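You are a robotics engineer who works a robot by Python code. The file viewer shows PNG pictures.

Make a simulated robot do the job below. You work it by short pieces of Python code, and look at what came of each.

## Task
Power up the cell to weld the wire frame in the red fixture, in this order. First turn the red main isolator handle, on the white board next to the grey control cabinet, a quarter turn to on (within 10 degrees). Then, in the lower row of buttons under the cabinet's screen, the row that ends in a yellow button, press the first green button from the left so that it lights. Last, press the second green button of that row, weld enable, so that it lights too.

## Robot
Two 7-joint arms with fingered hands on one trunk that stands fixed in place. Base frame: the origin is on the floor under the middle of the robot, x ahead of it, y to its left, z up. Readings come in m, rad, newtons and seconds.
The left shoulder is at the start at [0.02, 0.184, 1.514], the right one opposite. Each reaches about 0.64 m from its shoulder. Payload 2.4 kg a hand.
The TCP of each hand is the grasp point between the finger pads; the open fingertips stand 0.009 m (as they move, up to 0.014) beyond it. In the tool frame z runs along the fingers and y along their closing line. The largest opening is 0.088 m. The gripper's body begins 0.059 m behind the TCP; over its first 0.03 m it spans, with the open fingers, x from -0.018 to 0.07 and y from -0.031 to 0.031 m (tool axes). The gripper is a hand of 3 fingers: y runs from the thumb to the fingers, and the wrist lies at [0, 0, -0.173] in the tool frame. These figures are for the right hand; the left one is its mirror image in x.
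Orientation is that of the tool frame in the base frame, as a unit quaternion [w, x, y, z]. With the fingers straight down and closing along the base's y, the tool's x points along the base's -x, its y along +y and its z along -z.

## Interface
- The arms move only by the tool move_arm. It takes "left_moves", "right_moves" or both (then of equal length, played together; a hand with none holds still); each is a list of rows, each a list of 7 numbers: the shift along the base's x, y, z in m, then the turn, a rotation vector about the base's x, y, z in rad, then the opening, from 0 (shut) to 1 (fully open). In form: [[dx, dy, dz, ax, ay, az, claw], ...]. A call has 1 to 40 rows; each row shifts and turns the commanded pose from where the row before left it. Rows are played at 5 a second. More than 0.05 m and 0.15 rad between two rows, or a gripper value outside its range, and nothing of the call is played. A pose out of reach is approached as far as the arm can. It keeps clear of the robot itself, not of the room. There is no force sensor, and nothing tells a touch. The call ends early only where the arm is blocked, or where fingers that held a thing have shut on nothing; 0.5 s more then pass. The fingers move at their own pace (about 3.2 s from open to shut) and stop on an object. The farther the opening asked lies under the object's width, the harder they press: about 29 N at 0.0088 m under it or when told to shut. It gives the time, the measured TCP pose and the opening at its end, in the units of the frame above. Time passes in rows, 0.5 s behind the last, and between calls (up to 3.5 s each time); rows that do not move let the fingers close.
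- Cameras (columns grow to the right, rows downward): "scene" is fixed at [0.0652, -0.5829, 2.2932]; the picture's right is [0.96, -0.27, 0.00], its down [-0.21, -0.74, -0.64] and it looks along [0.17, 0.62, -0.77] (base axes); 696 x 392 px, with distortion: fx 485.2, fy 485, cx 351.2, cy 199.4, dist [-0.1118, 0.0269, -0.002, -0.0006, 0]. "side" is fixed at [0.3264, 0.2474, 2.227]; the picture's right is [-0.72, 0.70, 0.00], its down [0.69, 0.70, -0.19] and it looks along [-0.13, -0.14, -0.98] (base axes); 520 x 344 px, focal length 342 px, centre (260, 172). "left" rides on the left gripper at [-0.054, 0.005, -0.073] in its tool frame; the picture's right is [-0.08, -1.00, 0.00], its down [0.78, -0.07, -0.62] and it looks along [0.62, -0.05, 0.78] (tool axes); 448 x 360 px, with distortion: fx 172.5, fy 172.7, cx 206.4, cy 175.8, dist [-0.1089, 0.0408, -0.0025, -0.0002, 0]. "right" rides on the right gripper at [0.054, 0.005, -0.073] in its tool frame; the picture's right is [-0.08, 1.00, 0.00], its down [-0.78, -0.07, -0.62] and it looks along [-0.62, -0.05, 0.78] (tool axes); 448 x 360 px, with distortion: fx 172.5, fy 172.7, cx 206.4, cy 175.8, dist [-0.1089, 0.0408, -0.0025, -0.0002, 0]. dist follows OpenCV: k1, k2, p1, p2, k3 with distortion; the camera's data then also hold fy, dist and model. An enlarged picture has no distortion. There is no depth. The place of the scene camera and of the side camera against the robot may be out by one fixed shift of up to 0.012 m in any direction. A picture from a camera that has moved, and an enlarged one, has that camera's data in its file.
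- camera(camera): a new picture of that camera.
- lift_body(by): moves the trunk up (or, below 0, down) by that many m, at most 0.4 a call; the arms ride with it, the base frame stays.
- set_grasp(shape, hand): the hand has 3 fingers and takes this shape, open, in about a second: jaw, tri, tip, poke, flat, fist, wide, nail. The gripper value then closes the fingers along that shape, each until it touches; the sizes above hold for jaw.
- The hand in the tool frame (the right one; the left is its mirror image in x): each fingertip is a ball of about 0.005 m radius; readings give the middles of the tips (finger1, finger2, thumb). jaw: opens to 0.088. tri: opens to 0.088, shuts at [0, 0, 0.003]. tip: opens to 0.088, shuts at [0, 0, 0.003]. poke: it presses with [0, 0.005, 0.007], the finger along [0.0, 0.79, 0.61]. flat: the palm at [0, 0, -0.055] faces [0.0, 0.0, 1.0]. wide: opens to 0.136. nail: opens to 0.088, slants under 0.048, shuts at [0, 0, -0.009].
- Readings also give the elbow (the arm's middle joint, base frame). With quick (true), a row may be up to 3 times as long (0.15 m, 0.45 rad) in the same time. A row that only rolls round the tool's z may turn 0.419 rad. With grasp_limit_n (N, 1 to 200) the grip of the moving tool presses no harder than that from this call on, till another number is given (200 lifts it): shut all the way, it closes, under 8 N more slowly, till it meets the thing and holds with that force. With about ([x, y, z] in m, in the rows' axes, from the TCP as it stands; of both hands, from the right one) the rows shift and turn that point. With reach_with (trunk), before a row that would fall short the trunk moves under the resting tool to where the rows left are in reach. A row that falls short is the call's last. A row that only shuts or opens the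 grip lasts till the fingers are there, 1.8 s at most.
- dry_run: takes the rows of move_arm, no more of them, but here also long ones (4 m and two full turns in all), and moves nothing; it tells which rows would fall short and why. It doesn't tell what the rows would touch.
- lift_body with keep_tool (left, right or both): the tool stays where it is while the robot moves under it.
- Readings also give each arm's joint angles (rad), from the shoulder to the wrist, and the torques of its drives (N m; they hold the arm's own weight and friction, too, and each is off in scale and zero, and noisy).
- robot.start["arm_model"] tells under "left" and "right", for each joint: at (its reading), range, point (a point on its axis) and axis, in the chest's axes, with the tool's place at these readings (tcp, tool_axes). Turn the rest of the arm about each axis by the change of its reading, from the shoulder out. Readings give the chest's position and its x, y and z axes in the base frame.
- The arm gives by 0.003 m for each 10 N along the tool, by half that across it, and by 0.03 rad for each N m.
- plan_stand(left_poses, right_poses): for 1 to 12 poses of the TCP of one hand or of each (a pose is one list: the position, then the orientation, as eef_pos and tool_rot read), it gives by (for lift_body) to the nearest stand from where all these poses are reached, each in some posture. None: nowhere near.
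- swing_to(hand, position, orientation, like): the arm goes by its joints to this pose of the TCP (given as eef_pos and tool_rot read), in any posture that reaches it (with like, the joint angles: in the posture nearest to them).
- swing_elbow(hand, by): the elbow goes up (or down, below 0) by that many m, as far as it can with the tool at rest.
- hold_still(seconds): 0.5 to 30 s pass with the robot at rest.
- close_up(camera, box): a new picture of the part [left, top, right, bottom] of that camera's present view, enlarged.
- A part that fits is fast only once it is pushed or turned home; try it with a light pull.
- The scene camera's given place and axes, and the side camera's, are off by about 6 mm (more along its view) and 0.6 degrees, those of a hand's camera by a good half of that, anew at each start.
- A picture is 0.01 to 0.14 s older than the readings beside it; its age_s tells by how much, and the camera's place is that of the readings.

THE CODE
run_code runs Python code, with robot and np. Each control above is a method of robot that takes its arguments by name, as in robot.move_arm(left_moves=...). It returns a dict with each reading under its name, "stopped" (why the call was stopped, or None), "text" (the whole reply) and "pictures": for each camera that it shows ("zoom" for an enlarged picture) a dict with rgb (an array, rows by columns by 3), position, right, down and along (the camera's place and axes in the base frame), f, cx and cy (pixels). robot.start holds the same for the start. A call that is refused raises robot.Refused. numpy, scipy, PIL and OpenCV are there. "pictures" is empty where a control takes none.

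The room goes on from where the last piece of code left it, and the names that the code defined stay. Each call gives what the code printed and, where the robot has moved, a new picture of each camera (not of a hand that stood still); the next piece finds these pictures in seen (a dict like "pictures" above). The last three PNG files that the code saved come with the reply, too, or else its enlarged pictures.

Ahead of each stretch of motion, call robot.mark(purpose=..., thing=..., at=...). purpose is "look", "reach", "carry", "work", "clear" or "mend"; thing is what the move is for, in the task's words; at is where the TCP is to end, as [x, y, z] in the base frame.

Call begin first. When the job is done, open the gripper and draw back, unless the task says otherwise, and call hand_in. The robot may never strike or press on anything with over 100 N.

Request:
begin()

```text
The code runs in /workdir/runs/start0.
time_s: 0.0
left_eef_pos: [0.3296, 0.1915, 1.5463]
left_tool_rot: [-0.001, 0.0, 1.0, 0.001]
left_gripper_width: 0.0877
left_shape: jaw
left_fingertips: [[-0.0079, 0.0486, 0.0032], [0.0085, 0.0495, 0.0026], [0.0004, -0.0499, 0.003]]
left_joint angles: [2.822, 0.319, 0.354, 1.506, -0.403, -1.436, 1.887]
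left_joint torques: [4.41, -1.95, 1.13, -2.46, -0.07, 0.11, 0.05]
left_elbow: [0.1167, 0.2516, 1.7237]
right_eef_pos: [0.3139, -0.0858, 1.5898]
right_tool_rot: [0.0, 0.0, 1.0, 0.001]
right_gripper_width: 0.088
right_shape: jaw
right_fingertips: [[0.0081, 0.0481, 0.003], [-0.0079, 0.0493, 0.004], [0.0005, -0.0503, 0.0029]]
right_joint angles: [2.681, 0.227, 0.855, 1.306, 2.653, 1.663, 2.283]
right_joint torques: [4.79, 0.52, 0.89, -1.78, 0.05, -0.05, -0.04]
right_elbow: [0.1385, -0.2196, 1.7209]
trunk travel left (down, up): [-0.727, 0.103]
chest position: [0.0009, 0.0012, 1.5137]
chest axes: [[1.0, -0.0002, -0.0002], [0.0002, 1.0, 0.0], [0.0002, 0.0, 1.0]]
at 0 s; pictures: scene, right, left, side
```

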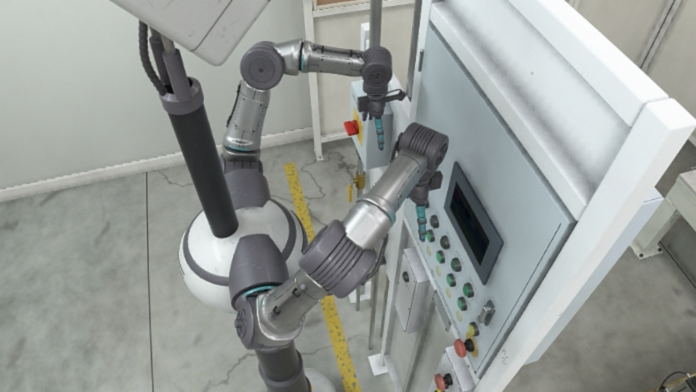

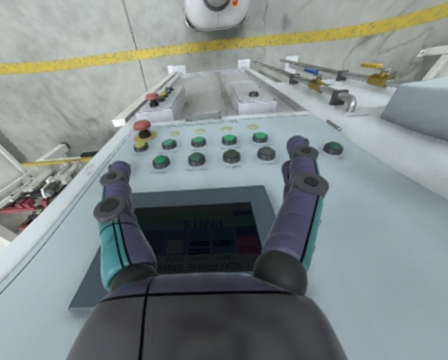

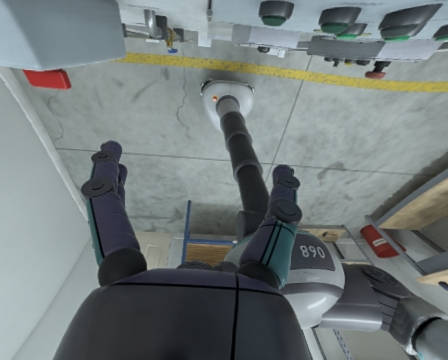

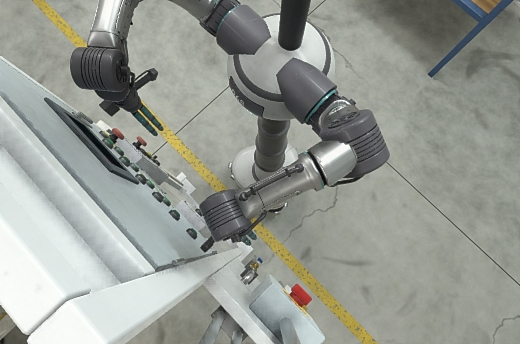

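```python
import numpy as np, cv2
from PIL import Image
s=robot.start
print(s.keys())
for k,p in s['pictures'].items():
    print(k,{a:(b if a!='rgb' else b.shape) for a,b in p.items()})
print(s['arm_model'])
z1=robot.close_up(camera='scene',box=[320,80,420,180])
z2=robot.close_up(camera='side',box=[235,245,345,344])
z3=robot.close_up(camera='scene',box=[390,190,530,370])
for z in (z1,z2,z3):
    print(z['text']); print({a:(b if a!='rgb' else b.shape) for a,b in z['pictures']['zoom'].items()})
```

```text
dict_keys(['stopped', 'text', 'time_s', 'left_eef_pos', 'left_tool_rot', 'left_gripper_width', 'left_shape', 'left_fingertips', 'left_joint angles', 'left_joint torques', 'left_elbow', 'right_eef_pos', 'right_tool_rot', 'right_gripper_width', 'right_shape', 'right_fingertips', 'right_joint angles', 'right_joint torques', 'right_elbow', 'trunk travel left (down, up)', 'chest position', 'chest axes', 'pictures', 'arm_model'])
scene {'position': array([ 0.0652, -0.5829,  2.2932]), 'right': array([ 0.9624, -0.2715,  0.    ]), 'down': array([-0.2088, -0.74  , -0.6394]), 'along': array([ 0.1736,  0.6153, -0.7689]), 'f': 485.2, 'cx': 351.2, 'cy': 199.4, 'fy': 485.0, 'dist': array([-0.1118,  0.0269, -0.002 , -0.0006,  0.    ]), 'model': 'radial', 'age_s': 0.076, 'rgb': (392, 696, 3)}
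right {'position': array([ 0.2594, -0.0803,  1.6615]), 'right': array([0.0822, 0.9966, 0.0012]), 'down': array([ 0.7797, -0.065 ,  0.6228]), 'along': array([ 0.6207, -0.0504, -0.7824]), 'f': 172.5, 'cx': 206.4, 'cy': 175.8, 'fy': 172.7, 'dist': array([-0.1089,  0.0408, -0.0025, -0.0002,  0.    ]), 'model': 'radial', 'age_s': 0.072, 'rgb': (360, 448, 3)}
left {'position': array([0.3829, 0.1962, 1.6181]), 'right': array([ 8.500e-02, -9.964e-01, -6.000e-04]), 'down': array([-0.7805, -0.067 ,  0.6215]), 'along': array([-0.6194, -0.0524, -0.7833]), 'f': 172.5, 'cx': 206.4, 'cy': 175.8, 'fy': 172.7, 'dist': array([-0.1089,  0.0408, -0.0025, -0.0002,  0.    ]), 'model': 'radial', 'age_s': 0.067, 'rgb': (360, 448, 3)}
side {'position': array([0.3264, 0.2474, 2.227 ]), 'right': array([-0.7151,  0.699 ,  0.    ]), 'down': array([ 0.686 ,  0.7018, -0.1923]), 'along': array([-0.1344, -0.1375, -0.9813]), 'f': 342.1, 'cx': 260.0, 'cy': 172.0, 'age_s': 0.083, 'rgb': (344, 520, 3)}
{'left': {'at': [2.82202, 0.31974, 0.35378, 1.50657, -0.40317, -1.4371, 1.88688], 'range': [[-1.15192, 2.96706], [-0.40143, 2.56563], [-2.56563, 2.56563], [0.03491, 2.51327], [-2.86234, 2.86234], [-2.00713, 2.00713], [-3.00197, 3.00197]], 'point': [[0.0197, 0.1231, 0.0002], [0.0197, 0.1843, 0.0002], [0.041, 0.2068, 0.0649], [0.1152, 0.2508, 0.2108], [0.188, 0.2378, 0.2253], [0.3294, 0.1916, 0.2054], [0.3294, 0.1916, 0.1504]], 'axis': [[0.0, -1.0, 0.0], [-0.9495, 0.0, 0.3139], [-0.298, -0.3143, -0.9013], [0.2364, 0.8905, -0.3887], [-0.9421, 0.308, 0.1327], [-0.3108, -0.9505, -0.0003], [-0.0007, -0.0001, 1.0]], 'slides': [False, False, False, False, False, False, False], 'tcp': [0.3295, 0.1916, 0.0323], 'tool_axes': [[-1.0, 0.0, -0.0007], [0.0, 1.0, 0.0001], [0.0007, 0.0001, -1.0]]}, 'right': {'at': [2.681, 0.22637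, 0.85573, 1.30603, 2.65342, 1.66382, 2.28307], 'range': [[-1.15192, 2.96706], [-0.40143, 2.56563], [-2.56563, 2.56563], [0.03491, 2.51327], [-2.86234, 2.86234], [-2.00713, 2.00713], [-3.00197, 3.00197]], 'point': [[0.0197, -0.1232, 0.0002], [0.0197, -0.1844, 0.0002], [0.0507, -0.2005, 0.0629], [0.1406, -0.2188, 0.2054], [0.2002, -0.1835, 0.2351], [0.3132, -0.0857, 0.2492], [0.3132, -0.0856, 0.1942]], 'axis': [[0.0, -1.0, 0.0], [0.8959, 0.0, -0.4442], [0.4329, -0.2245, 0.873], [-0.6111, 0.6389, 0.4673], [0.7529, 0.6514, 0.094], [-0.6543, 0.7562, 0.0004], [0.0007, 0.001, -1.0]], 'slides': [False, False, False, False, False, False, False], 'tcp': [0.3133, -0.0855, 0.0761], 'tool_axes': [[-1.0, -0.0009, -0.0007], [-0.0009, 1.0, 0.001], [0.0007, 0.001, -1.0]]}}
3.86 times; it has an f, cx and cy of its own
{'position': array([ 0.0652, -0.5829,  2.2932]), 'right': array([ 0.9624, -0.2715,  0.    ]), 'down': array([-0.2088, -0.74  , -0.6394]), 'along': array([ 0.1736,  0.6153, -0.7689]), 'f': 1872.6, 'cx': 274.5, 'cy': 464.4, 'age_s': 0.076, 'rgb': (390, 696, 3)}
3.48 times; it has an f, cx and cy of its own
{'position': array([0.3264, 0.2474, 2.227 ]), 'right': array([-0.7151,  0.699 ,  0.    ]), 'down': array([ 0.686 ,  0.7018, -0.1923]), 'along': array([-0.1344, -0.1375, -0.9813]), 'f': 1188.8, 'cx': 155.8, 'cy': -253.7, 'age_s': 0.083, 'rgb': (344, 520, 3)}
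2.10 times; it has an f, cx and cy of its own
{'position': array([ 0.0652, -0.5829,  2.2932]), 'right': array([ 0.9624, -0.2715,  0.    ]), 'down': array([-0.2088, -0.74  , -0.6394]), 'along': array([ 0.1736,  0.6153, -0.7689]), 'f': 1017.3, 'cx': 113.7, 'cy': 19.7, 'age_s': 0.076, 'rgb': (390, 696, 3)}
at 0 s; pictures: 002_zoom.png, 003_zoom.png, 004_zoom.png
```

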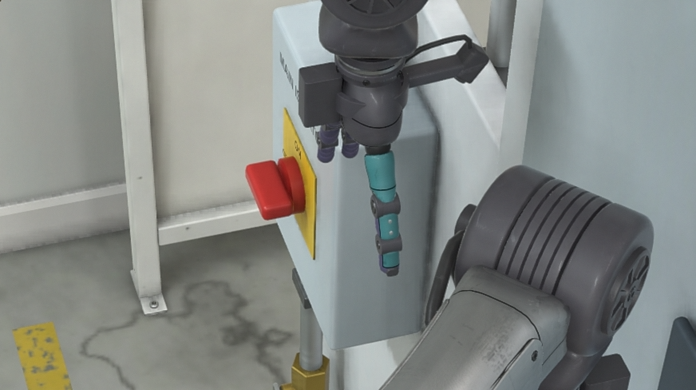

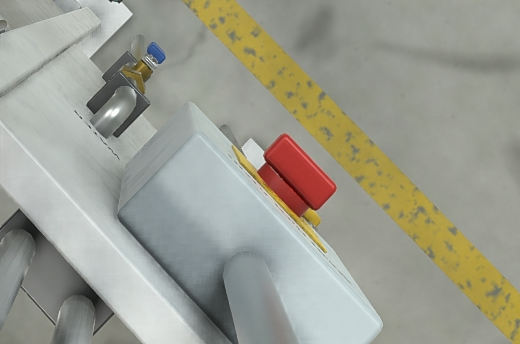

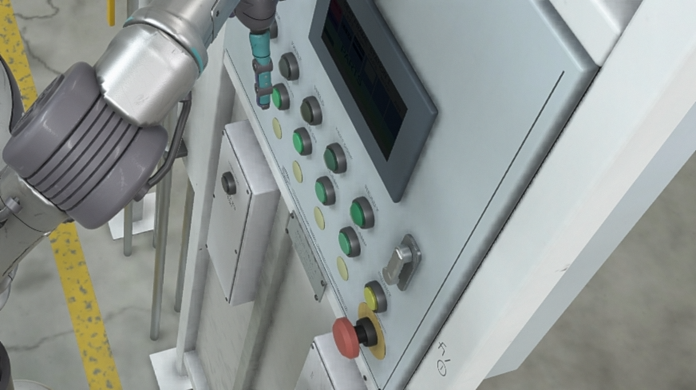

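```python
def cu(cam,box,name=None):
    z=robot.close_up(camera=cam,box=box)['pictures']['zoom']
    return z
zs_h=cu('scene',[335,105,375,150])
zd_h=cu('side',[270,270,330,320])
zr_b=cu('right',[115,100,360,190])
for z in (zs_h,zd_h,zr_b): print({a:(b if a!='rgb' else b.shape) for a,b in z.items()})
```

```text
{'position': array([ 0.0652, -0.5829,  2.2932]), 'right': array([ 0.9624, -0.2715,  0.    ]), 'down': array([-0.2088, -0.74  , -0.6394]), 'along': array([ 0.1736,  0.6153, -0.7689]), 'f': 4172.2, 'cx': 314.9, 'cy': 814.6, 'age_s': 0.076, 'rgb': (390, 696, 3)}
{'position': array([0.3264, 0.2474, 2.227 ]), 'right': array([-0.7151,  0.699 ,  0.    ]), 'down': array([ 0.686 ,  0.7018, -0.1923]), 'along': array([-0.1344, -0.1375, -0.9813]), 'f': 2353.8, 'cx': -15.2, 'cy': -674.2, 'age_s': 0.083, 'rgb': (344, 520, 3)}
{'position': array([ 0.2594, -0.0803,  1.6615]), 'right': array([0.0822, 0.9966, 0.0012]), 'down': array([ 0.7797, -0.065 ,  0.6228]), 'along': array([ 0.6207, -0.0504, -0.7824]), 'f': 296.6, 'cx': 164.1, 'cy': 235.2, 'age_s': 0.072, 'rgb': (358, 448, 3)}
at 0 s; pictures: 005_zoom.png, 006_zoom.png, 007_zoom.png
```

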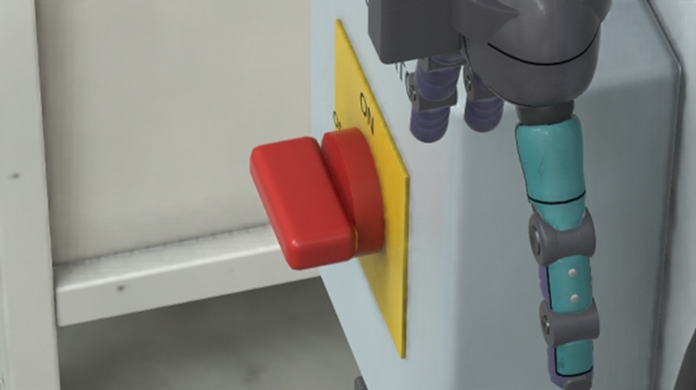

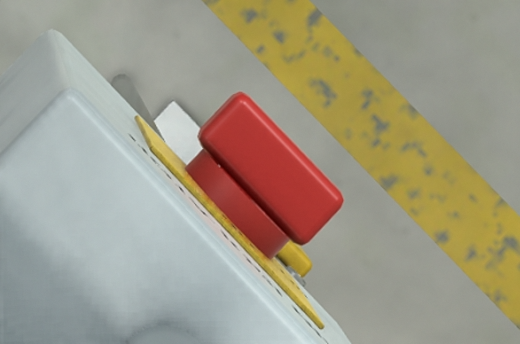

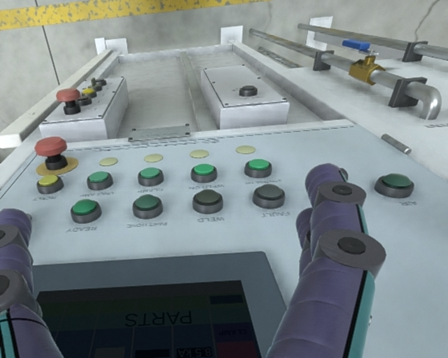

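```python
zd_b=cu('side',[85,115,215,250])
zr_1=cu('right',[205,118,290,170])
zl_h=cu('left',[0,20,130,120])
Image.fromarray(zd_b['rgb']).resize((1040,688),Image.LANCZOS).save('a.png')
Image.fromarray(zr_1['rgb'][::-1,::-1]).resize((896,716),Image.LANCZOS).save('b.png')
Image.fromarray(zl_h['rgb']).resize((896,716),Image.LANCZOS).save('c.png')
for z in (zd_b,zr_1,zl_h): print({a:(b if a!='rgb' else b.shape) for a,b in z.items()})
```

```text
{'position': array([0.3264, 0.2474, 2.227 ]), 'right': array([-0.7151,  0.699 ,  0.    ]), 'down': array([ 0.686 ,  0.7018, -0.1923]), 'along': array([-0.1344, -0.1375, -0.9813]), 'f': 871.8, 'cx': 540.3, 'cy': 145.2, 'age_s': 0.083, 'rgb': (344, 520, 3)}
{'position': array([ 0.2594, -0.0803,  1.6615]), 'right': array([0.0822, 0.9966, 0.0012]), 'down': array([ 0.7797, -0.065 ,  0.6228]), 'along': array([ 0.6207, -0.0504, -0.7824]), 'f': 878.9, 'cx': 7.0, 'cy': 345.6, 'age_s': 0.072, 'rgb': (358, 448, 3)}
{'position': array([0.3829, 0.1962, 1.6181]), 'right': array([ 8.500e-02, -9.964e-01, -6.000e-04]), 'down': array([-0.7805, -0.067 ,  0.6215]), 'along': array([-0.6194, -0.0524, -0.7833]), 'f': 545.3, 'cx': 696.4, 'cy': 532.2, 'age_s': 0.067, 'rgb': (358, 448, 3)}
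at 0 s; pictures: a.png, b.png, c.png
```

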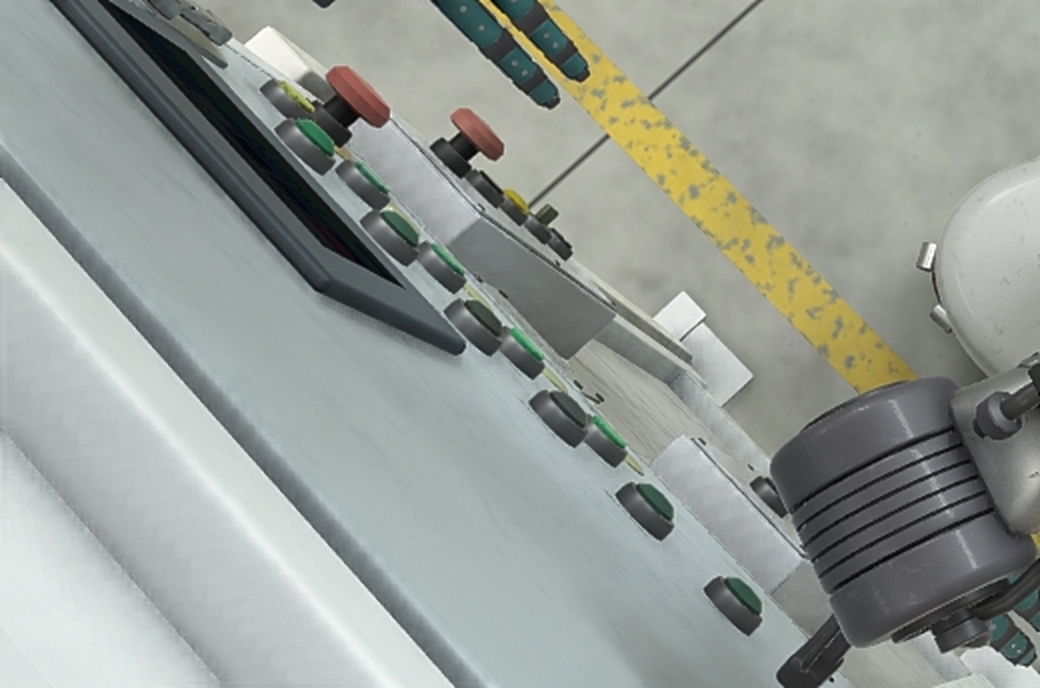

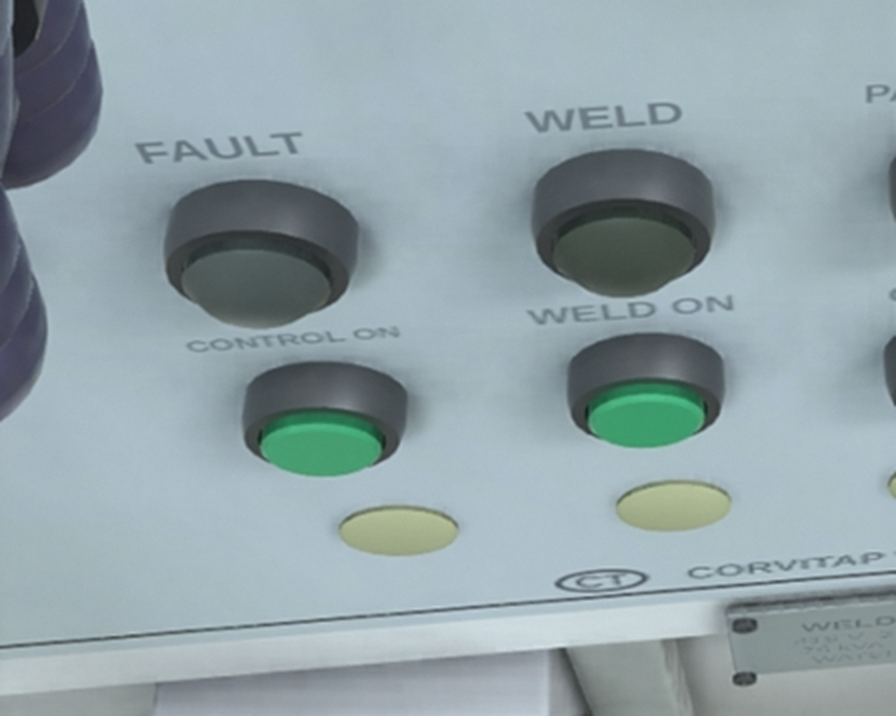

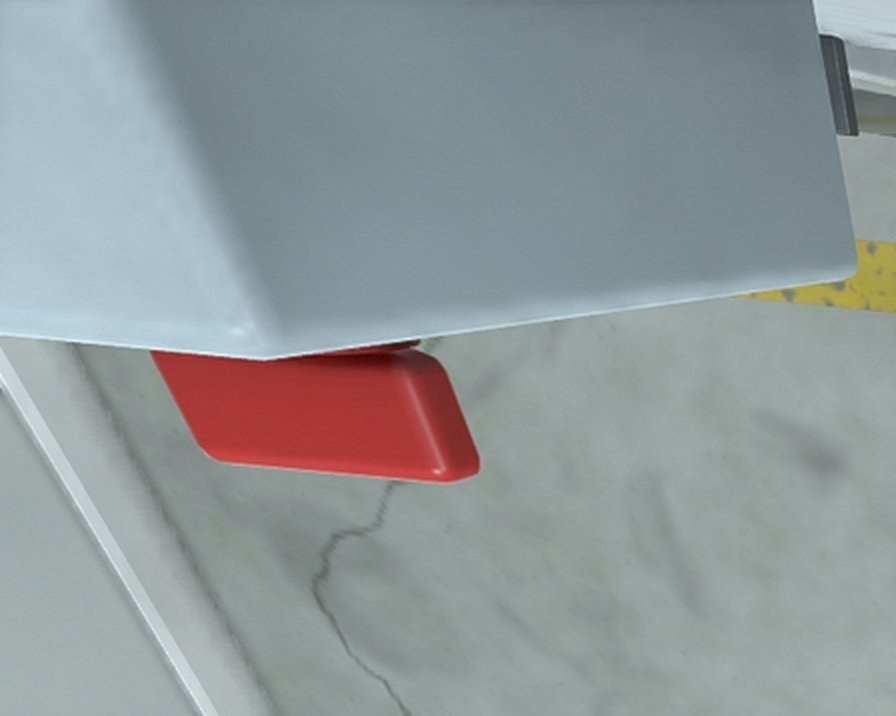

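```python
from scipy.spatial.transform import Rotation as Rot
def ray(p,u,v):
    if 'dist' in p and p.get('dist') is not None:
        K=np.array([[p['f'],0,p['cx']],[0,p.get('fy',p['f']),p['cy']],[0,0,1]])
        x,y=cv2.undistortPoints(np.array([[[u,v]]],float),K,np.array(p['dist'],float))[0,0]
    else:
        x,y=(u-p['cx'])/p['f'],(v-p['cy'])/p['f']
    d=x*np.array(p['right'])+y*np.array(p['down'])+np.array(p['along'])
    return np.array(p['position']),d/np.linalg.norm(d)
def proj(p,P):
    q=np.array(P)-p['position']; c=np.array([q@p['right'],q@p['down'],q@p['along']])
    if 'dist' in p and p.get('dist') is not None:
        K=np.array([[p['f'],0,p['cx']],[0,p.get('fy',p['f']),p['cy']],[0,0,1]])
        return cv2.projectPoints(c[None],np.zeros(3),np.zeros(3),K,np.array(p['dist'],float))[0][0,0]
    return np.array([p['cx']+p['f']*c[0]/c[2],p['cy']+p['f']*c[1]/c[2]])
def tri(*obs):
    A=np.zeros((3,3));b=np.zeros(3);rs=[ray(*o) for o in obs]
    for o,d in rs:
        M=np.eye(3)-np.outer(d,d);A+=M;b+=M@o
    P=np.linalg.solve(A,b)
    return P.round(4),[round(float(np.linalg.norm(np.cross(P-o,d))),4) for o,d in rs]
print('handle top y- front',tri((zs_h,291,241),(zd_h,241,95),(zl_h,445/2,477/2)))
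print('handle top y+ front',tri((zs_h,252,149),(zd_h,342,199),(zl_h,212/2,459/2)))
print('handle top y- back',tri((zs_h,353,230),(zd_h,200,136),(zl_h,400/2,352/2)))
print('handle top y+ back',tri((zs_h,315,138),(zd_h,302,243)))
print('plate top y+',tri((zs_h,337,19),(zd_h,323,328)))
print('plate top y-',tri((zs_h,407,177),(zd_h,150,148)))
print('plate bot y-',tri((zs_h,403,357),(zd_h,137,116)))
zs_b=z3['pictures']['zoom']
print('b1',tri((zr_1,447.5-321/2,357.5-449/2),(zd_b,610/2,432/2),(zs_b,277,97)))
print('b2',tri((zr_1,447.5-646/2,357.5-420/2),(zd_b,528/2,345/2),(zs_b,298,142)))
print('b3',tri((zr_b,151,173),(zd_b,447/2,259/2),(zs_b,321,192)))
print('b4',tri((zr_b,99,177),(zd_b,372/2,178/2),(zs_b,344,242)))
print('b5',tri((zr_b,48,180),(zd_b,297/2,96/2),(zs_b,370,298)))
```

```text
handle top y- front (array([0.3299, 0.3814, 1.3788]), [0.0007, 0.0066, 0.0063])
handle top y+ front (array([0.3294, 0.4298, 1.3757]), [0.0013, 0.0069, 0.0077])
handle top y- back (array([0.3503, 0.3815, 1.3776]), [0.0009, 0.0059, 0.0062])
handle top y+ back (array([0.3542, 0.4342, 1.3725]), [0.0019, 0.0019])
plate top y+ (array([0.3665, 0.4498, 1.4075]), [0.0023, 0.0023])
plate top y- (array([0.3671, 0.3708, 1.4065]), [0.0025, 0.0025])
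plate bot y- (array([0.367 , 0.3713, 1.3272]), [0.0022, 0.0022])
b1 (array([0.4231, 0.0132, 1.3462]), [0.0085, 0.0054, 0.0036])
b2 (array([ 0.4238, -0.0495,  1.3454]), [0.0079, 0.0055, 0.0031])
b3 (array([ 0.4249, -0.1128,  1.3428]), [0.0076, 0.006, 0.0024])
b4 (array([ 0.4249, -0.1742,  1.3423]), [0.0067, 0.0055, 0.0024])
b5 (array([ 0.4249, -0.2371,  1.3405]), [0.0068, 0.0054, 0.0029])
at 0 s; pictures: none, as the robot has not moved
```

```python
def Rq(q): return Rot.from_quat([q[1],q[2],q[3],q[0]])
def tips(r,h):
    return np.array(r[h+'_eef_pos'])+Rq(r[h+'_tool_rot']).apply(np.array(r[h+'_fingertips']))
TL,TR=tips(s,'left'),tips(s,'right')
print(TL,TR)
def show(z,pts,name,sc=2,rad=0.005):
    im=cv2.resize(z['rgb'],None,fx=sc,fy=sc,interpolation=cv2.INTER_CUBIC).copy()
    for P in pts:
        uv=(proj(z,P)+0.5)*sc-0.5
        d=(np.array(P)-z['position'])@z['along']
        cv2.circle(im,(int(round(uv[0])),int(round(uv[1]))),max(2,int(rad*z['f']*sc/d)),(255,255,0),1)
    Image.fromarray(im).save(name); return im
za=cu('scene',[350,105,410,160]); zb=cu('scene',[395,195,455,250]); zc=cu('side',[125,95,180,145])
show(za,TL,'a.png');show(zb,TR,'b.png');show(zc,TR,'c.png')
```

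```text
[[0.33749368 0.24010632 1.54318141]
 [0.32109492 0.24100508 1.54381601]
 [0.3291939  0.1416061  1.54320101]] [[ 0.3058     -0.0376941   1.58689621]
 [ 0.3218     -0.0364921   1.58589861]
 [ 0.3134     -0.1360941   1.58679941]]
at 0 s; pictures: a.png, b.png, c.png
```

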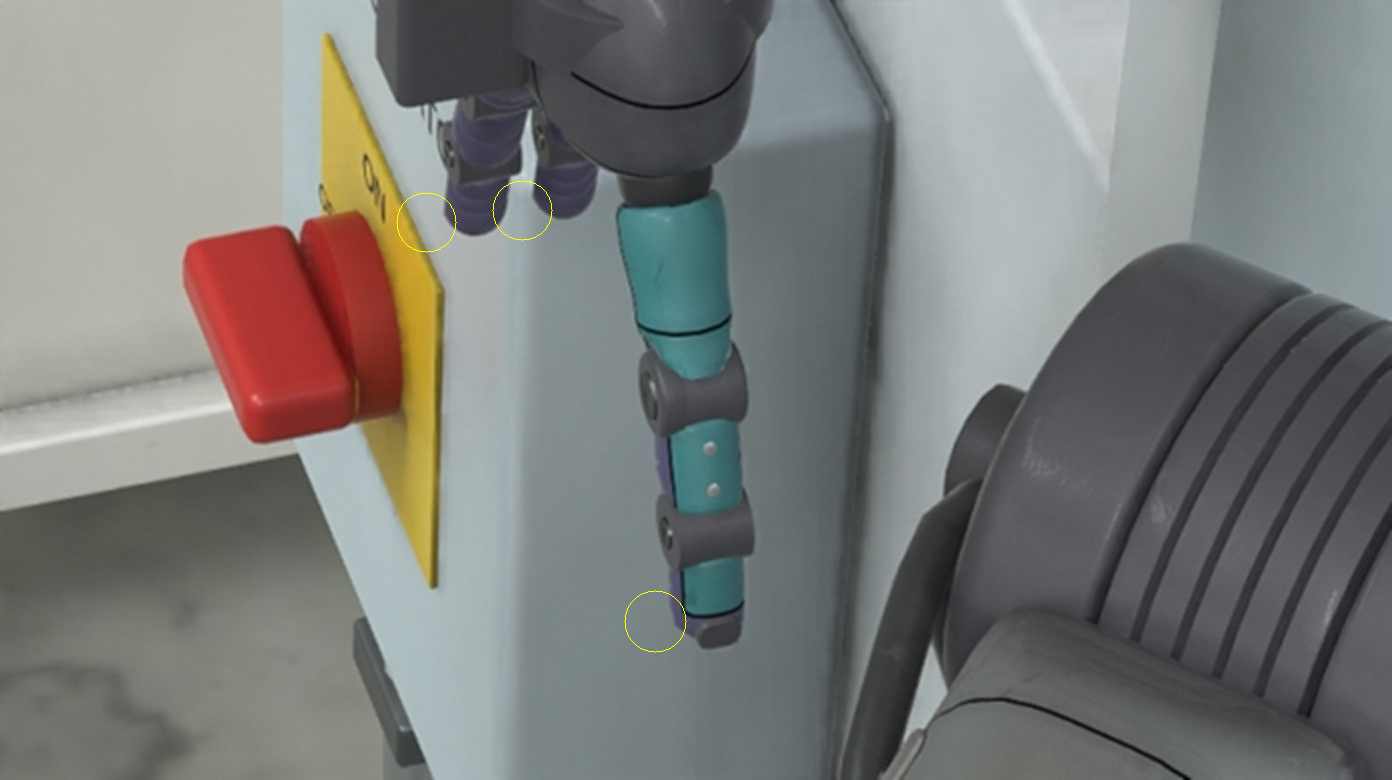

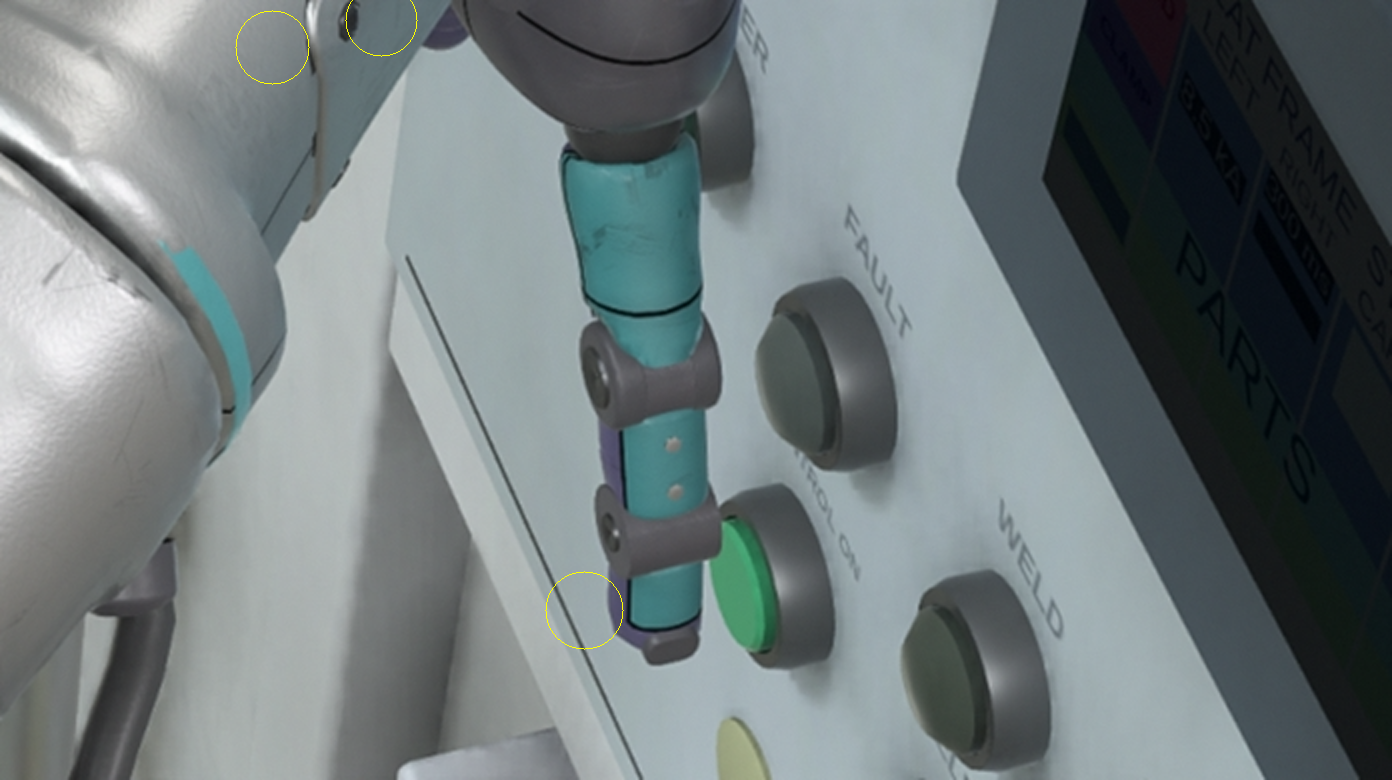

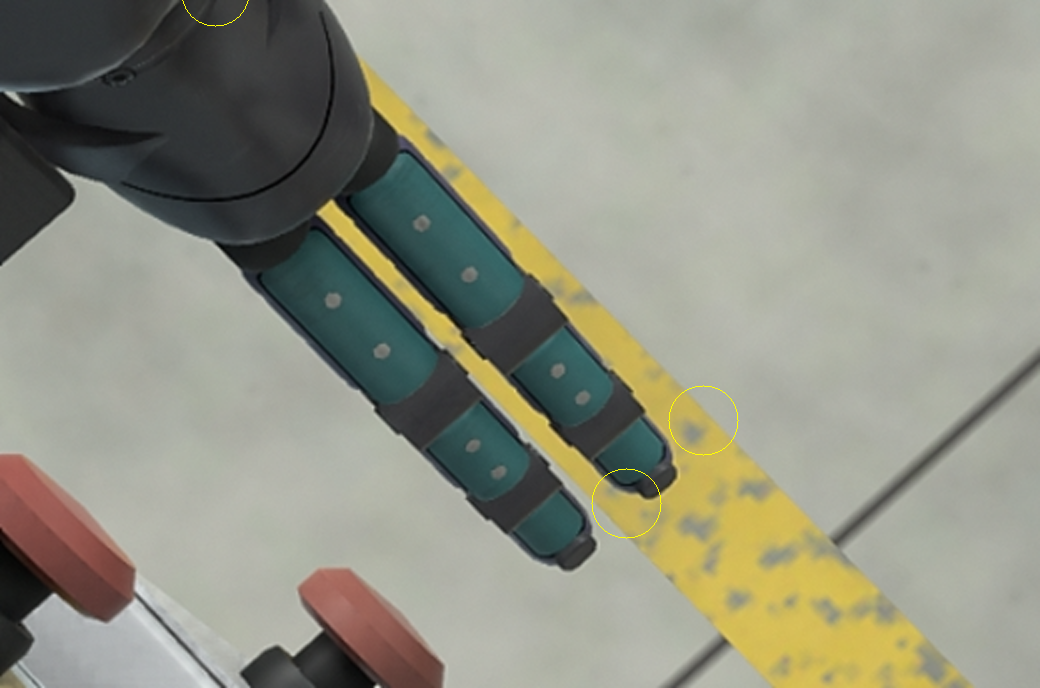

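```python
zr_f=cu('right',[265,120,335,190]); zr_t=cu('right',[85,145,155,215])
zl_f=cu('left',[75,125,145,195]); zl_t=cu('left',[250,150,320,220])
a=np.hstack([show(zr_f,TR,'t.png'),show(zr_t,TR,'t.png')]);b=np.hstack([show(zl_f,TL,'t.png'),show(zl_t,TL,'t.png')])
import os; os.remove('t.png')
Image.fromarray(a).save('a.png');Image.fromarray(b).save('b.png')
zl_b=cu('left',[240,0,448,70])
Image.fromarray(zl_b['rgb']).resize((896*2,716*2),Image.LANCZOS).crop((0,300,1792,1100)).save('c.png')
```

```text
at 0 s; pictures: a.png, b.png, c.png
```

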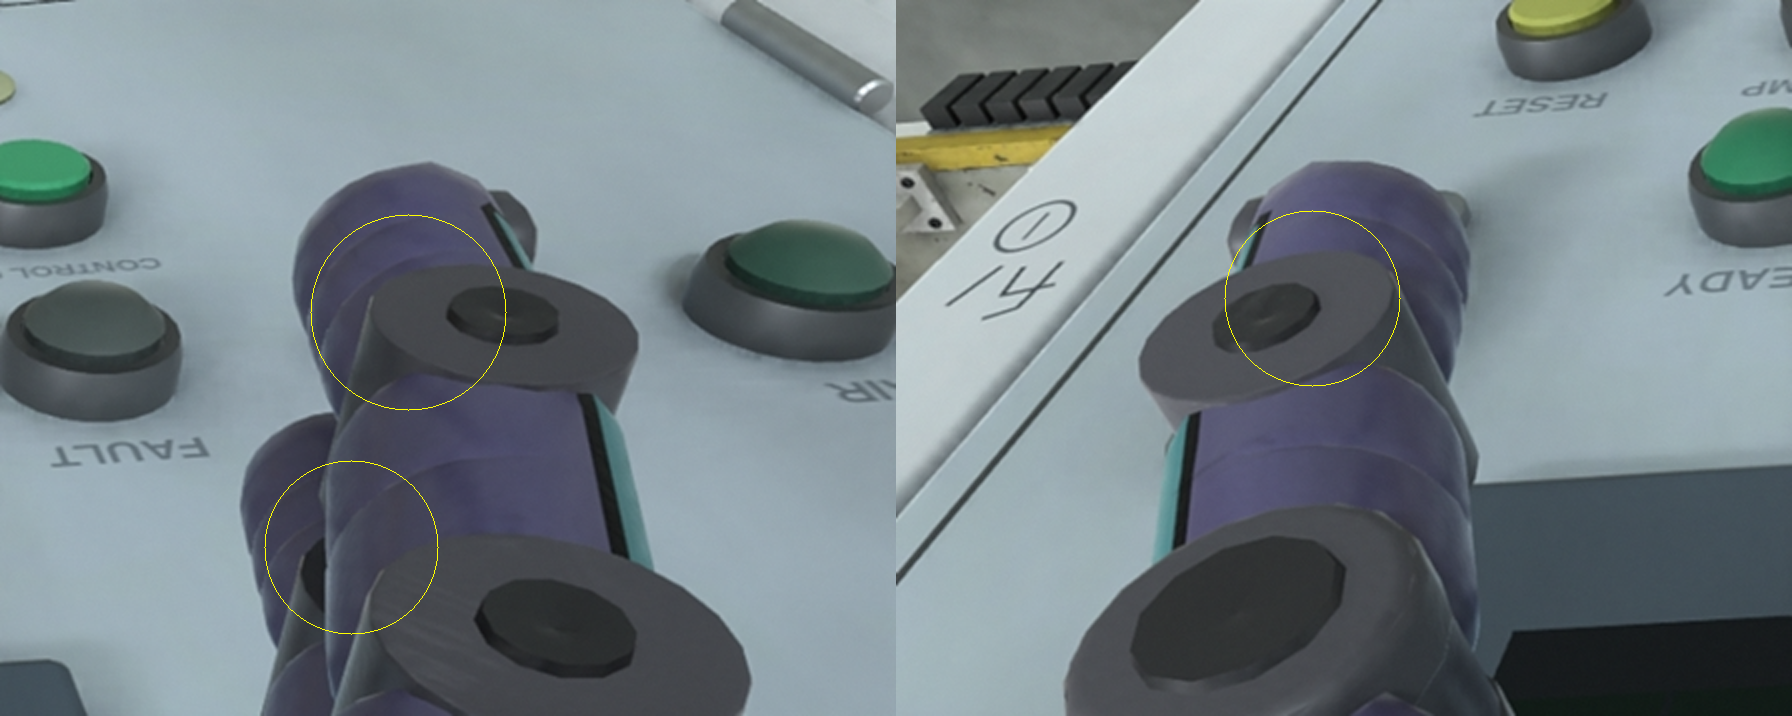

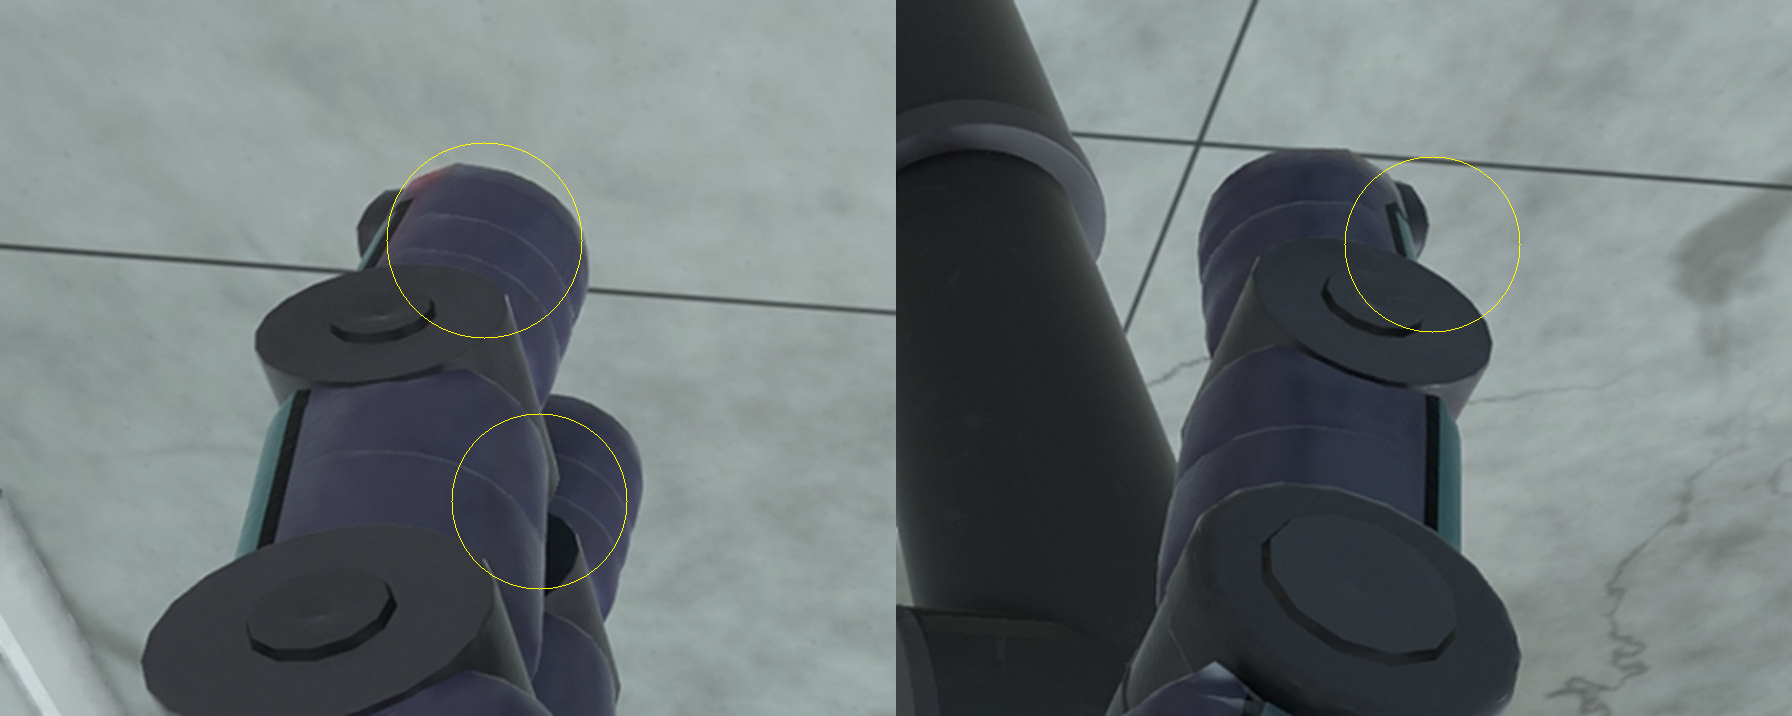

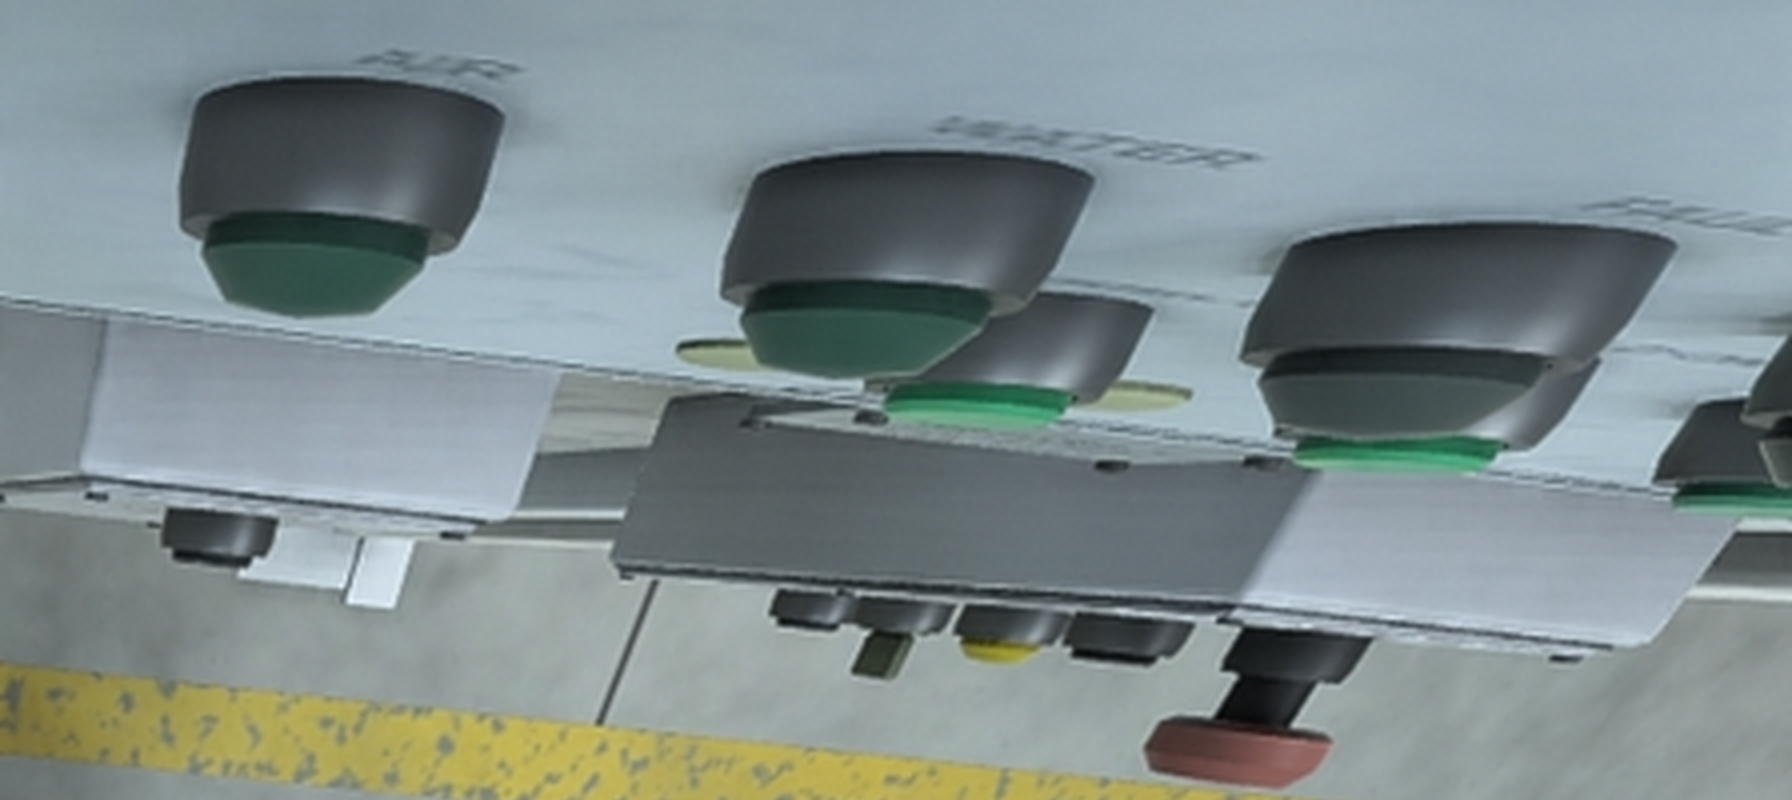

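```python
from scipy.optimize import least_squares
nomR=np.array([[0.008,0.049,0.003],[-0.008,0.049,0.003],[0,-0.05,0.003]]); nomL=nomR*[-1,1,1]
def tw(r,h,P): return np.array(r[h+'_eef_pos'])+Rq(r[h+'_tool_rot']).apply(P)
TL,TR=tw(s,'left',nomL),tw(s,'right',nomR)
h2=lambda u,v,sc=2:((u+0.5)/sc-0.5,(v+0.5)/sc-0.5)
known=[('scene',za,h2(566,187),TL[0],.001),('scene',za,h2(476,204),TL[1],.001),('scene',za,h2(706,610),TL[2],.001),
('scene',zb,h2(652,612),TR[2],.001),('scene',zb,h2(441,10),TR[1],.0015),
('side',zc,h2(636,456),TR[0],.001),('side',zc,h2(555,530),TR[1],.001),
('right',zr_f,h2(398,272),TR[0],.0008),('right',zr_f,h2(338,510),TR[1],.0008),('right',zr_t,h2(466,262),TR[2],.0008),
('left',zl_f,h2(484,272),TL[0],.0008),('left',zl_f,h2(546,490),TL[1],.0008),('left',zl_t,h2(408,250),TL[2],.0008)]
feats={
'h_ymf':[('scene',zs_h,(291,241)),('side',zd_h,(241,97)),('left',zl_h,(445/2,474/2))],
'h_ypf':[('scene',zs_h,(254,150)),('side',zd_h,(339,199)),('left',zl_h,(214/2,456/2))],
'h_ymb':[('scene',zs_h,(350,230)),('side',zd_h,(202,136)),('left',zl_h,(400/2,356/2))],
'h_ypb':[('scene',zs_h,(313,140)),('side',zd_h,(302,240))],
'p_tp':[('scene',zs_h,(337,19)),('side',zd_h,(323,328))],
'p_tm':[('scene',zs_h,(407,177)),('side',zd_h,(150,148))],
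'p_bm':[('scene',zs_h,(403,357)),('side',zd_h,(137,116))],
'b1':[('right',zr_1,(447.5-321/2,357.5-449/2)),('side',zd_b,(610/2,432/2)),('scene',zb,h2(737,584)),('left',zl_b,h2(975,712,4))],
'b2':[('right',zr_1,(447.5-646/2,357.5-420/2)),('side',zd_b,(528/2,345/2)),('scene',zs_b,(298,142)),('left',zl_b,h2(1393,759,4))],
'b3':[('right',zr_b,(151,173)),('side',zd_b,(447/2,259/2)),('scene',zs_b,(321,192))],
'b4':[('right',zr_b,(99,177)),('side',zd_b,(372/2,178/2)),('scene',zs_b,(344,242))],
'b5':[('right',zr_b,(48,180)),('side',zd_b,(297/2,96/2)),('scene',zs_b,(370,298))],
}
cams=['scene','side','right','left']
def corr(p,e):
    M=np.array([p['right'],p['down'],p['along']]).T
    q=dict(p); q['position']=np.array(p['position'])+M@e[:3]
    M2=M@Rot.from_rotvec(e[3:]).as_matrix()
    q['right'],q['down'],q['along']=M2.T
    return q
def perr(p,uv,P):
    o,d=ray(p,*uv); v=P-o; e=v-(v@d)*d
    return e
def BA():
    names=list(feats)
    P0=[tri(*[(z,*uv) for c,z,uv in feats[n]])[0] for n in names]
    def res(x):
        E={c:x[6*i:6*i+6] for i,c in enumerate(cams)}; P=x[24:].reshape(-1,3); r=[]
        for c in cams:
            f=c in('scene','side')
            r+=list(E[c][:3]/(0.008 if f else 0.003))+list(E[c][3:]/np.radians(0.5 if f else 0.3))
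        for c,z,uv,Q,sg in known: r+=list(perr(corr(z,E[c]),uv,Q)/sg)
        for n,Q in zip(names,P):
            for c,z,uv in feats[n]: r+=list(perr(corr(z,E[c]),uv,Q)/0.001)
        return np.array(r)
    o=least_squares(res,np.r_[np.zeros(24),np.ravel(P0)],x_scale=0.01,diff_step=None)
    C=np.sqrt(np.diag(np.linalg.inv(o.jac.T@o.jac)))
    E={c:o.x[6*i:6*i+6] for i,c in enumerate(cams)}
    for c in cams: print(c,(E[c][:3]*1000).round(1),np.degrees(E[c][3:]).round(2))
    PP={}
    for i,n in enumerate(names):
        PP[n]=o.x[24+3*i:27+3*i]; print(n,PP[n].round(4),(C[24+3*i:27+3*i]*1000).round(1))
    print('cost',o.cost,np.abs(o.fun).max())
    return E,PP
E,PP=BA()
```

```text
scene [-5.4 -5.  10. ] [-0.33 -0.09  0.06]
side [ 6.  -3.3  0.8] [ 0.13  0.3  -0.11]
right [-0.2  2.6 -3. ] [ 0.03 -0.24  0.01]
left [ 3.7 -0.3 -7.3] [ 0.11  0.   -0.4 ]
h_ymf [0.3247 0.39   1.3666] [1.1 2.7 3. ]
h_ypf [0.3244 0.4374 1.3656] [1.1 3.1 3.1]
h_ymb [0.3447 0.39   1.366 ] [1.1 2.7 3.1]
h_ypb [0.3445 0.4383 1.3643] [1.3 3.2 3.6]
p_tp [0.3578 0.4548 1.3991] [1.3 3.4 3.5]
p_tm [0.3583 0.3748 1.3994] [1.2 2.7 3.1]
p_bm [0.3579 0.3754 1.32  ] [1.3 2.7 3.4]
b1 [0.4154 0.0142 1.3478] [1.  1.  1.7]
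b2 [ 0.4161 -0.0484  1.3489] [1.  1.  1.7]
b3 [ 0.417  -0.1111  1.3474] [1.3 1.1 2.3]
b4 [ 0.4166 -0.1717  1.348 ] [1.3 1.3 2.4]
b5 [ 0.4163 -0.2338  1.347 ] [1.4 1.5 2.4]
cost 13.37756555628568 2.420614371658665
at 0 s; pictures: none, as the robot has not moved
```

```python
def Rax(y,z):
    y=np.array(y,float);z=np.array(z,float);z/=np.linalg.norm(z);y-=z*(y@z);y/=np.linalg.norm(y)
    return Rot.from_matrix(np.array([np.cross(y,z),y,z]).T)
def qw(R): q=R.as_quat(); return [q[3],q[0],q[1],q[2]]
def rows_from(poses,p0,R0,claws):
    rows=[];p=np.array(p0);R=R0
    for (P,Q),c in zip(poses,claws):
        rows.append([*map(float,P-p),*map(float,(Q*R.inv()).as_rotvec()),float(c)]);p,R=P,Q
    return rows
def bez(pts,t):
    pts=[np.array(p,float) for p in pts]
    while len(pts)>1: pts=[a+(b-a)*t for a,b in zip(pts,pts[1:])]
    return pts[0]
def path(pts,R0,R1,n,ease=0.5):
    rv=(R1*R0.inv()).as_rotvec();out=[]
    for i in range(1,n+1):
        t=i/n; t=(1-ease)*t+ease*(3*t*t-2*t**3)
        out.append((bez(pts,t),Rot.from_rotvec(rv*t)*R0))
    return out
pL0,RL0=np.array(s['left_eef_pos']),Rq(s['left_tool_rot'])
RB=Rax([0,0,-1],[1,0,0]); RA=Rax([0,0,1],[1,0,0])
pre=np.array([0.285,0.4145,1.3595])
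for R1 in (RB,RA):
    ps=path([pL0,[0.27,0.27,1.50],[0.24,0.4145,1.37],pre],RL0,R1,20)
    rows=rows_from(ps,pL0,RL0,[0.6]*20)
    print(np.abs(np.array(rows)).max(0))
    rows+=[[0.05,0,0,0,0,0,.5]]+[[0,0,0,np.pi/8,0,0,0]]*4+[[-0.08,0,0,0,0,0,.5]]
    d=robot.dry_run(left_moves=rows); print(d)
```

```text
[0.00730786 0.01798753 0.01497992 0.07545667 0.07560758 0.07545667
 0.6       ]
{'stopped': None, 'text': 'every row is in reach\nleft fingertips at the last pose, as now bent (base frame): [[0.258, 0.464, 1.367], [0.258, 0.464, 1.351], [0.258, 0.365, 1.359]]', 'every row is in reach': '', 'left fingertips at the last pose, as now bent (base frame)': [[0.258, 0.464, 1.367], [0.258, 0.464, 1.351], [0.258, 0.365, 1.359]], 'pictures': {}}
[0.00730786 0.01798753 0.01497992 0.07527292 0.07542376 0.07557461
 0.6       ]
{'stopped': None, 'text': 'left hand would fall short: row 9, 10, 11, 12, 13, 14, 15, 16, 17, 18, 19, 20, 21, 22, 23, 24, 25, 26 (row 9: joint 1, 4 at its end (1 is at the shoulder); short by 0.012 m and 0.07 rad; another posture of the arm reaches the last pose; with reach_with the robot looks for a place from which the rows are in reach)\nleft fingertips at the last pose, as now bent (base frame): [[0.258, 0.366, 1.351], [0.258, 0.366, 1.367], [0.258, 0.465, 1.359]]', 'left hand would fall short': 'row 9, 10, 11, 12, 13, 14, 15, 16, 17, 18, 19, 20, 21, 22, 23, 24, 25, 26 (row 9: joint 1, 4 at its end (1 is at the shoulder); short by 0.012 m and 0.07 rad; another posture of the arm reaches the last pose; with reach_with the robot looks for a place from which the rows are in reach)', 'left fingertips at the last pose, as now bent (base frame)': [[0.258, 0.366, 1.351], [0.258, 0.366, 1.367], [0.258, 0.465, 1.359]], 'pictures': {}}
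at 0 s; pictures: scene, side
```

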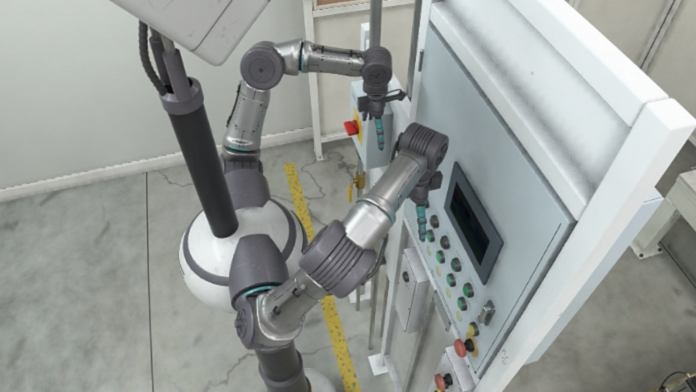

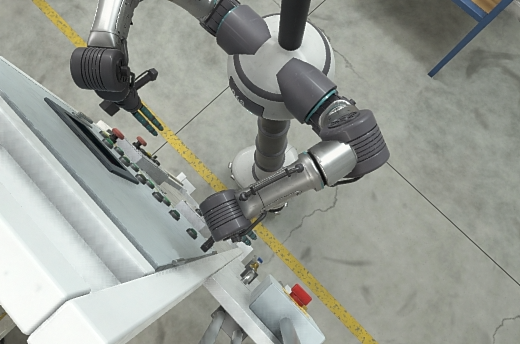

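```python
ps=path([pL0,[0.27,0.27,1.50],[0.24,0.4145,1.37],pre],RL0,RB,20)
hp=np.array([[-0.08,0,-0.07],[-0.07,0.03,-0.06],[0,0.056,0.01],[0,-0.056,0.01],[0.05,0,-0.1]])
for P,Q in ps[::3]:
    W=P+Q.apply(hp); i=W[:,0].argmax(); print(P.round(3),W[i].round(3))
rows=rows_from(ps,pL0,RL0,np.linspace(1,0.5,21)[1:])
robot.mark(purpose='reach',thing='red main isolator handle',at=[0.337,0.4145,1.3595])
r=robot.move_arm(left_moves=rows); print(r['text'])
cmdL=(pre.copy(),RB)
```

```text
[0.325 0.198 1.542] [0.402 0.203 1.615]
[0.305 0.231 1.52 ] [0.368 0.258 1.601]
[0.283 0.279 1.484] [0.323 0.333 1.567]
[0.268 0.332 1.439] [0.293 0.292 1.47 ]
[0.263 0.378 1.399] [0.288 0.351 1.443]
[0.27  0.405 1.372] [0.288 0.393 1.424]
[0.281 0.414 1.361] [0.293 0.412 1.416]
time_s: 4.4
left_eef_pos: [0.2852, 0.4146, 1.3586]
left_tool_rot: [0.501, -0.5, 0.5, -0.499]
left_gripper_width: 0.0449
left_shape: jaw
left_fingertips: [[-0.0076, 0.0268, 0.0045], [0.0084, 0.0278, 0.0036], [-0.0003, -0.0278, 0.0029]]
left_joint angles: [2.402, 2.56, 0.759, 2.007, -0.939, -0.302, 1.812]
left_joint torques: [-0.06, -3.46, 2.16, 2.51, -0.1, 0.2, 0.08]
left_elbow: [-0.092, 0.3291, 1.3611]
right_eef_pos: [0.3142, -0.0856, 1.5895]
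right_tool_rot: [0.0, 0.0, 1.0, 0.0]
right_gripper_width: 0.088
right_shape: jaw
right_fingertips: [[0.0081, 0.0481, 0.003], [-0.0079, 0.0493, 0.004], [0.0005, -0.0503, 0.0029]]
right_joint angles: [2.679, 0.225, 0.855, 1.304, 2.653, 1.663, 2.283]
right_joint torques: [4.84, 0.6, 0.95, -1.66, 0.06, -0.04, -0.04]
right_elbow: [0.1385, -0.2196, 1.7209]
left joints allow a turn about the tool's z of: [4.712, -3.142]
trunk travel left (down, up): [-0.727, 0.103]
chest position: [0.0008, 0.0012, 1.5135]
chest axes: [[1.0, 0.0, -0.0002], [0.0, 1.0, -0.0001], [0.0002, 0.0001, 1.0]]
at 4 s; pictures: scene, left, side
```

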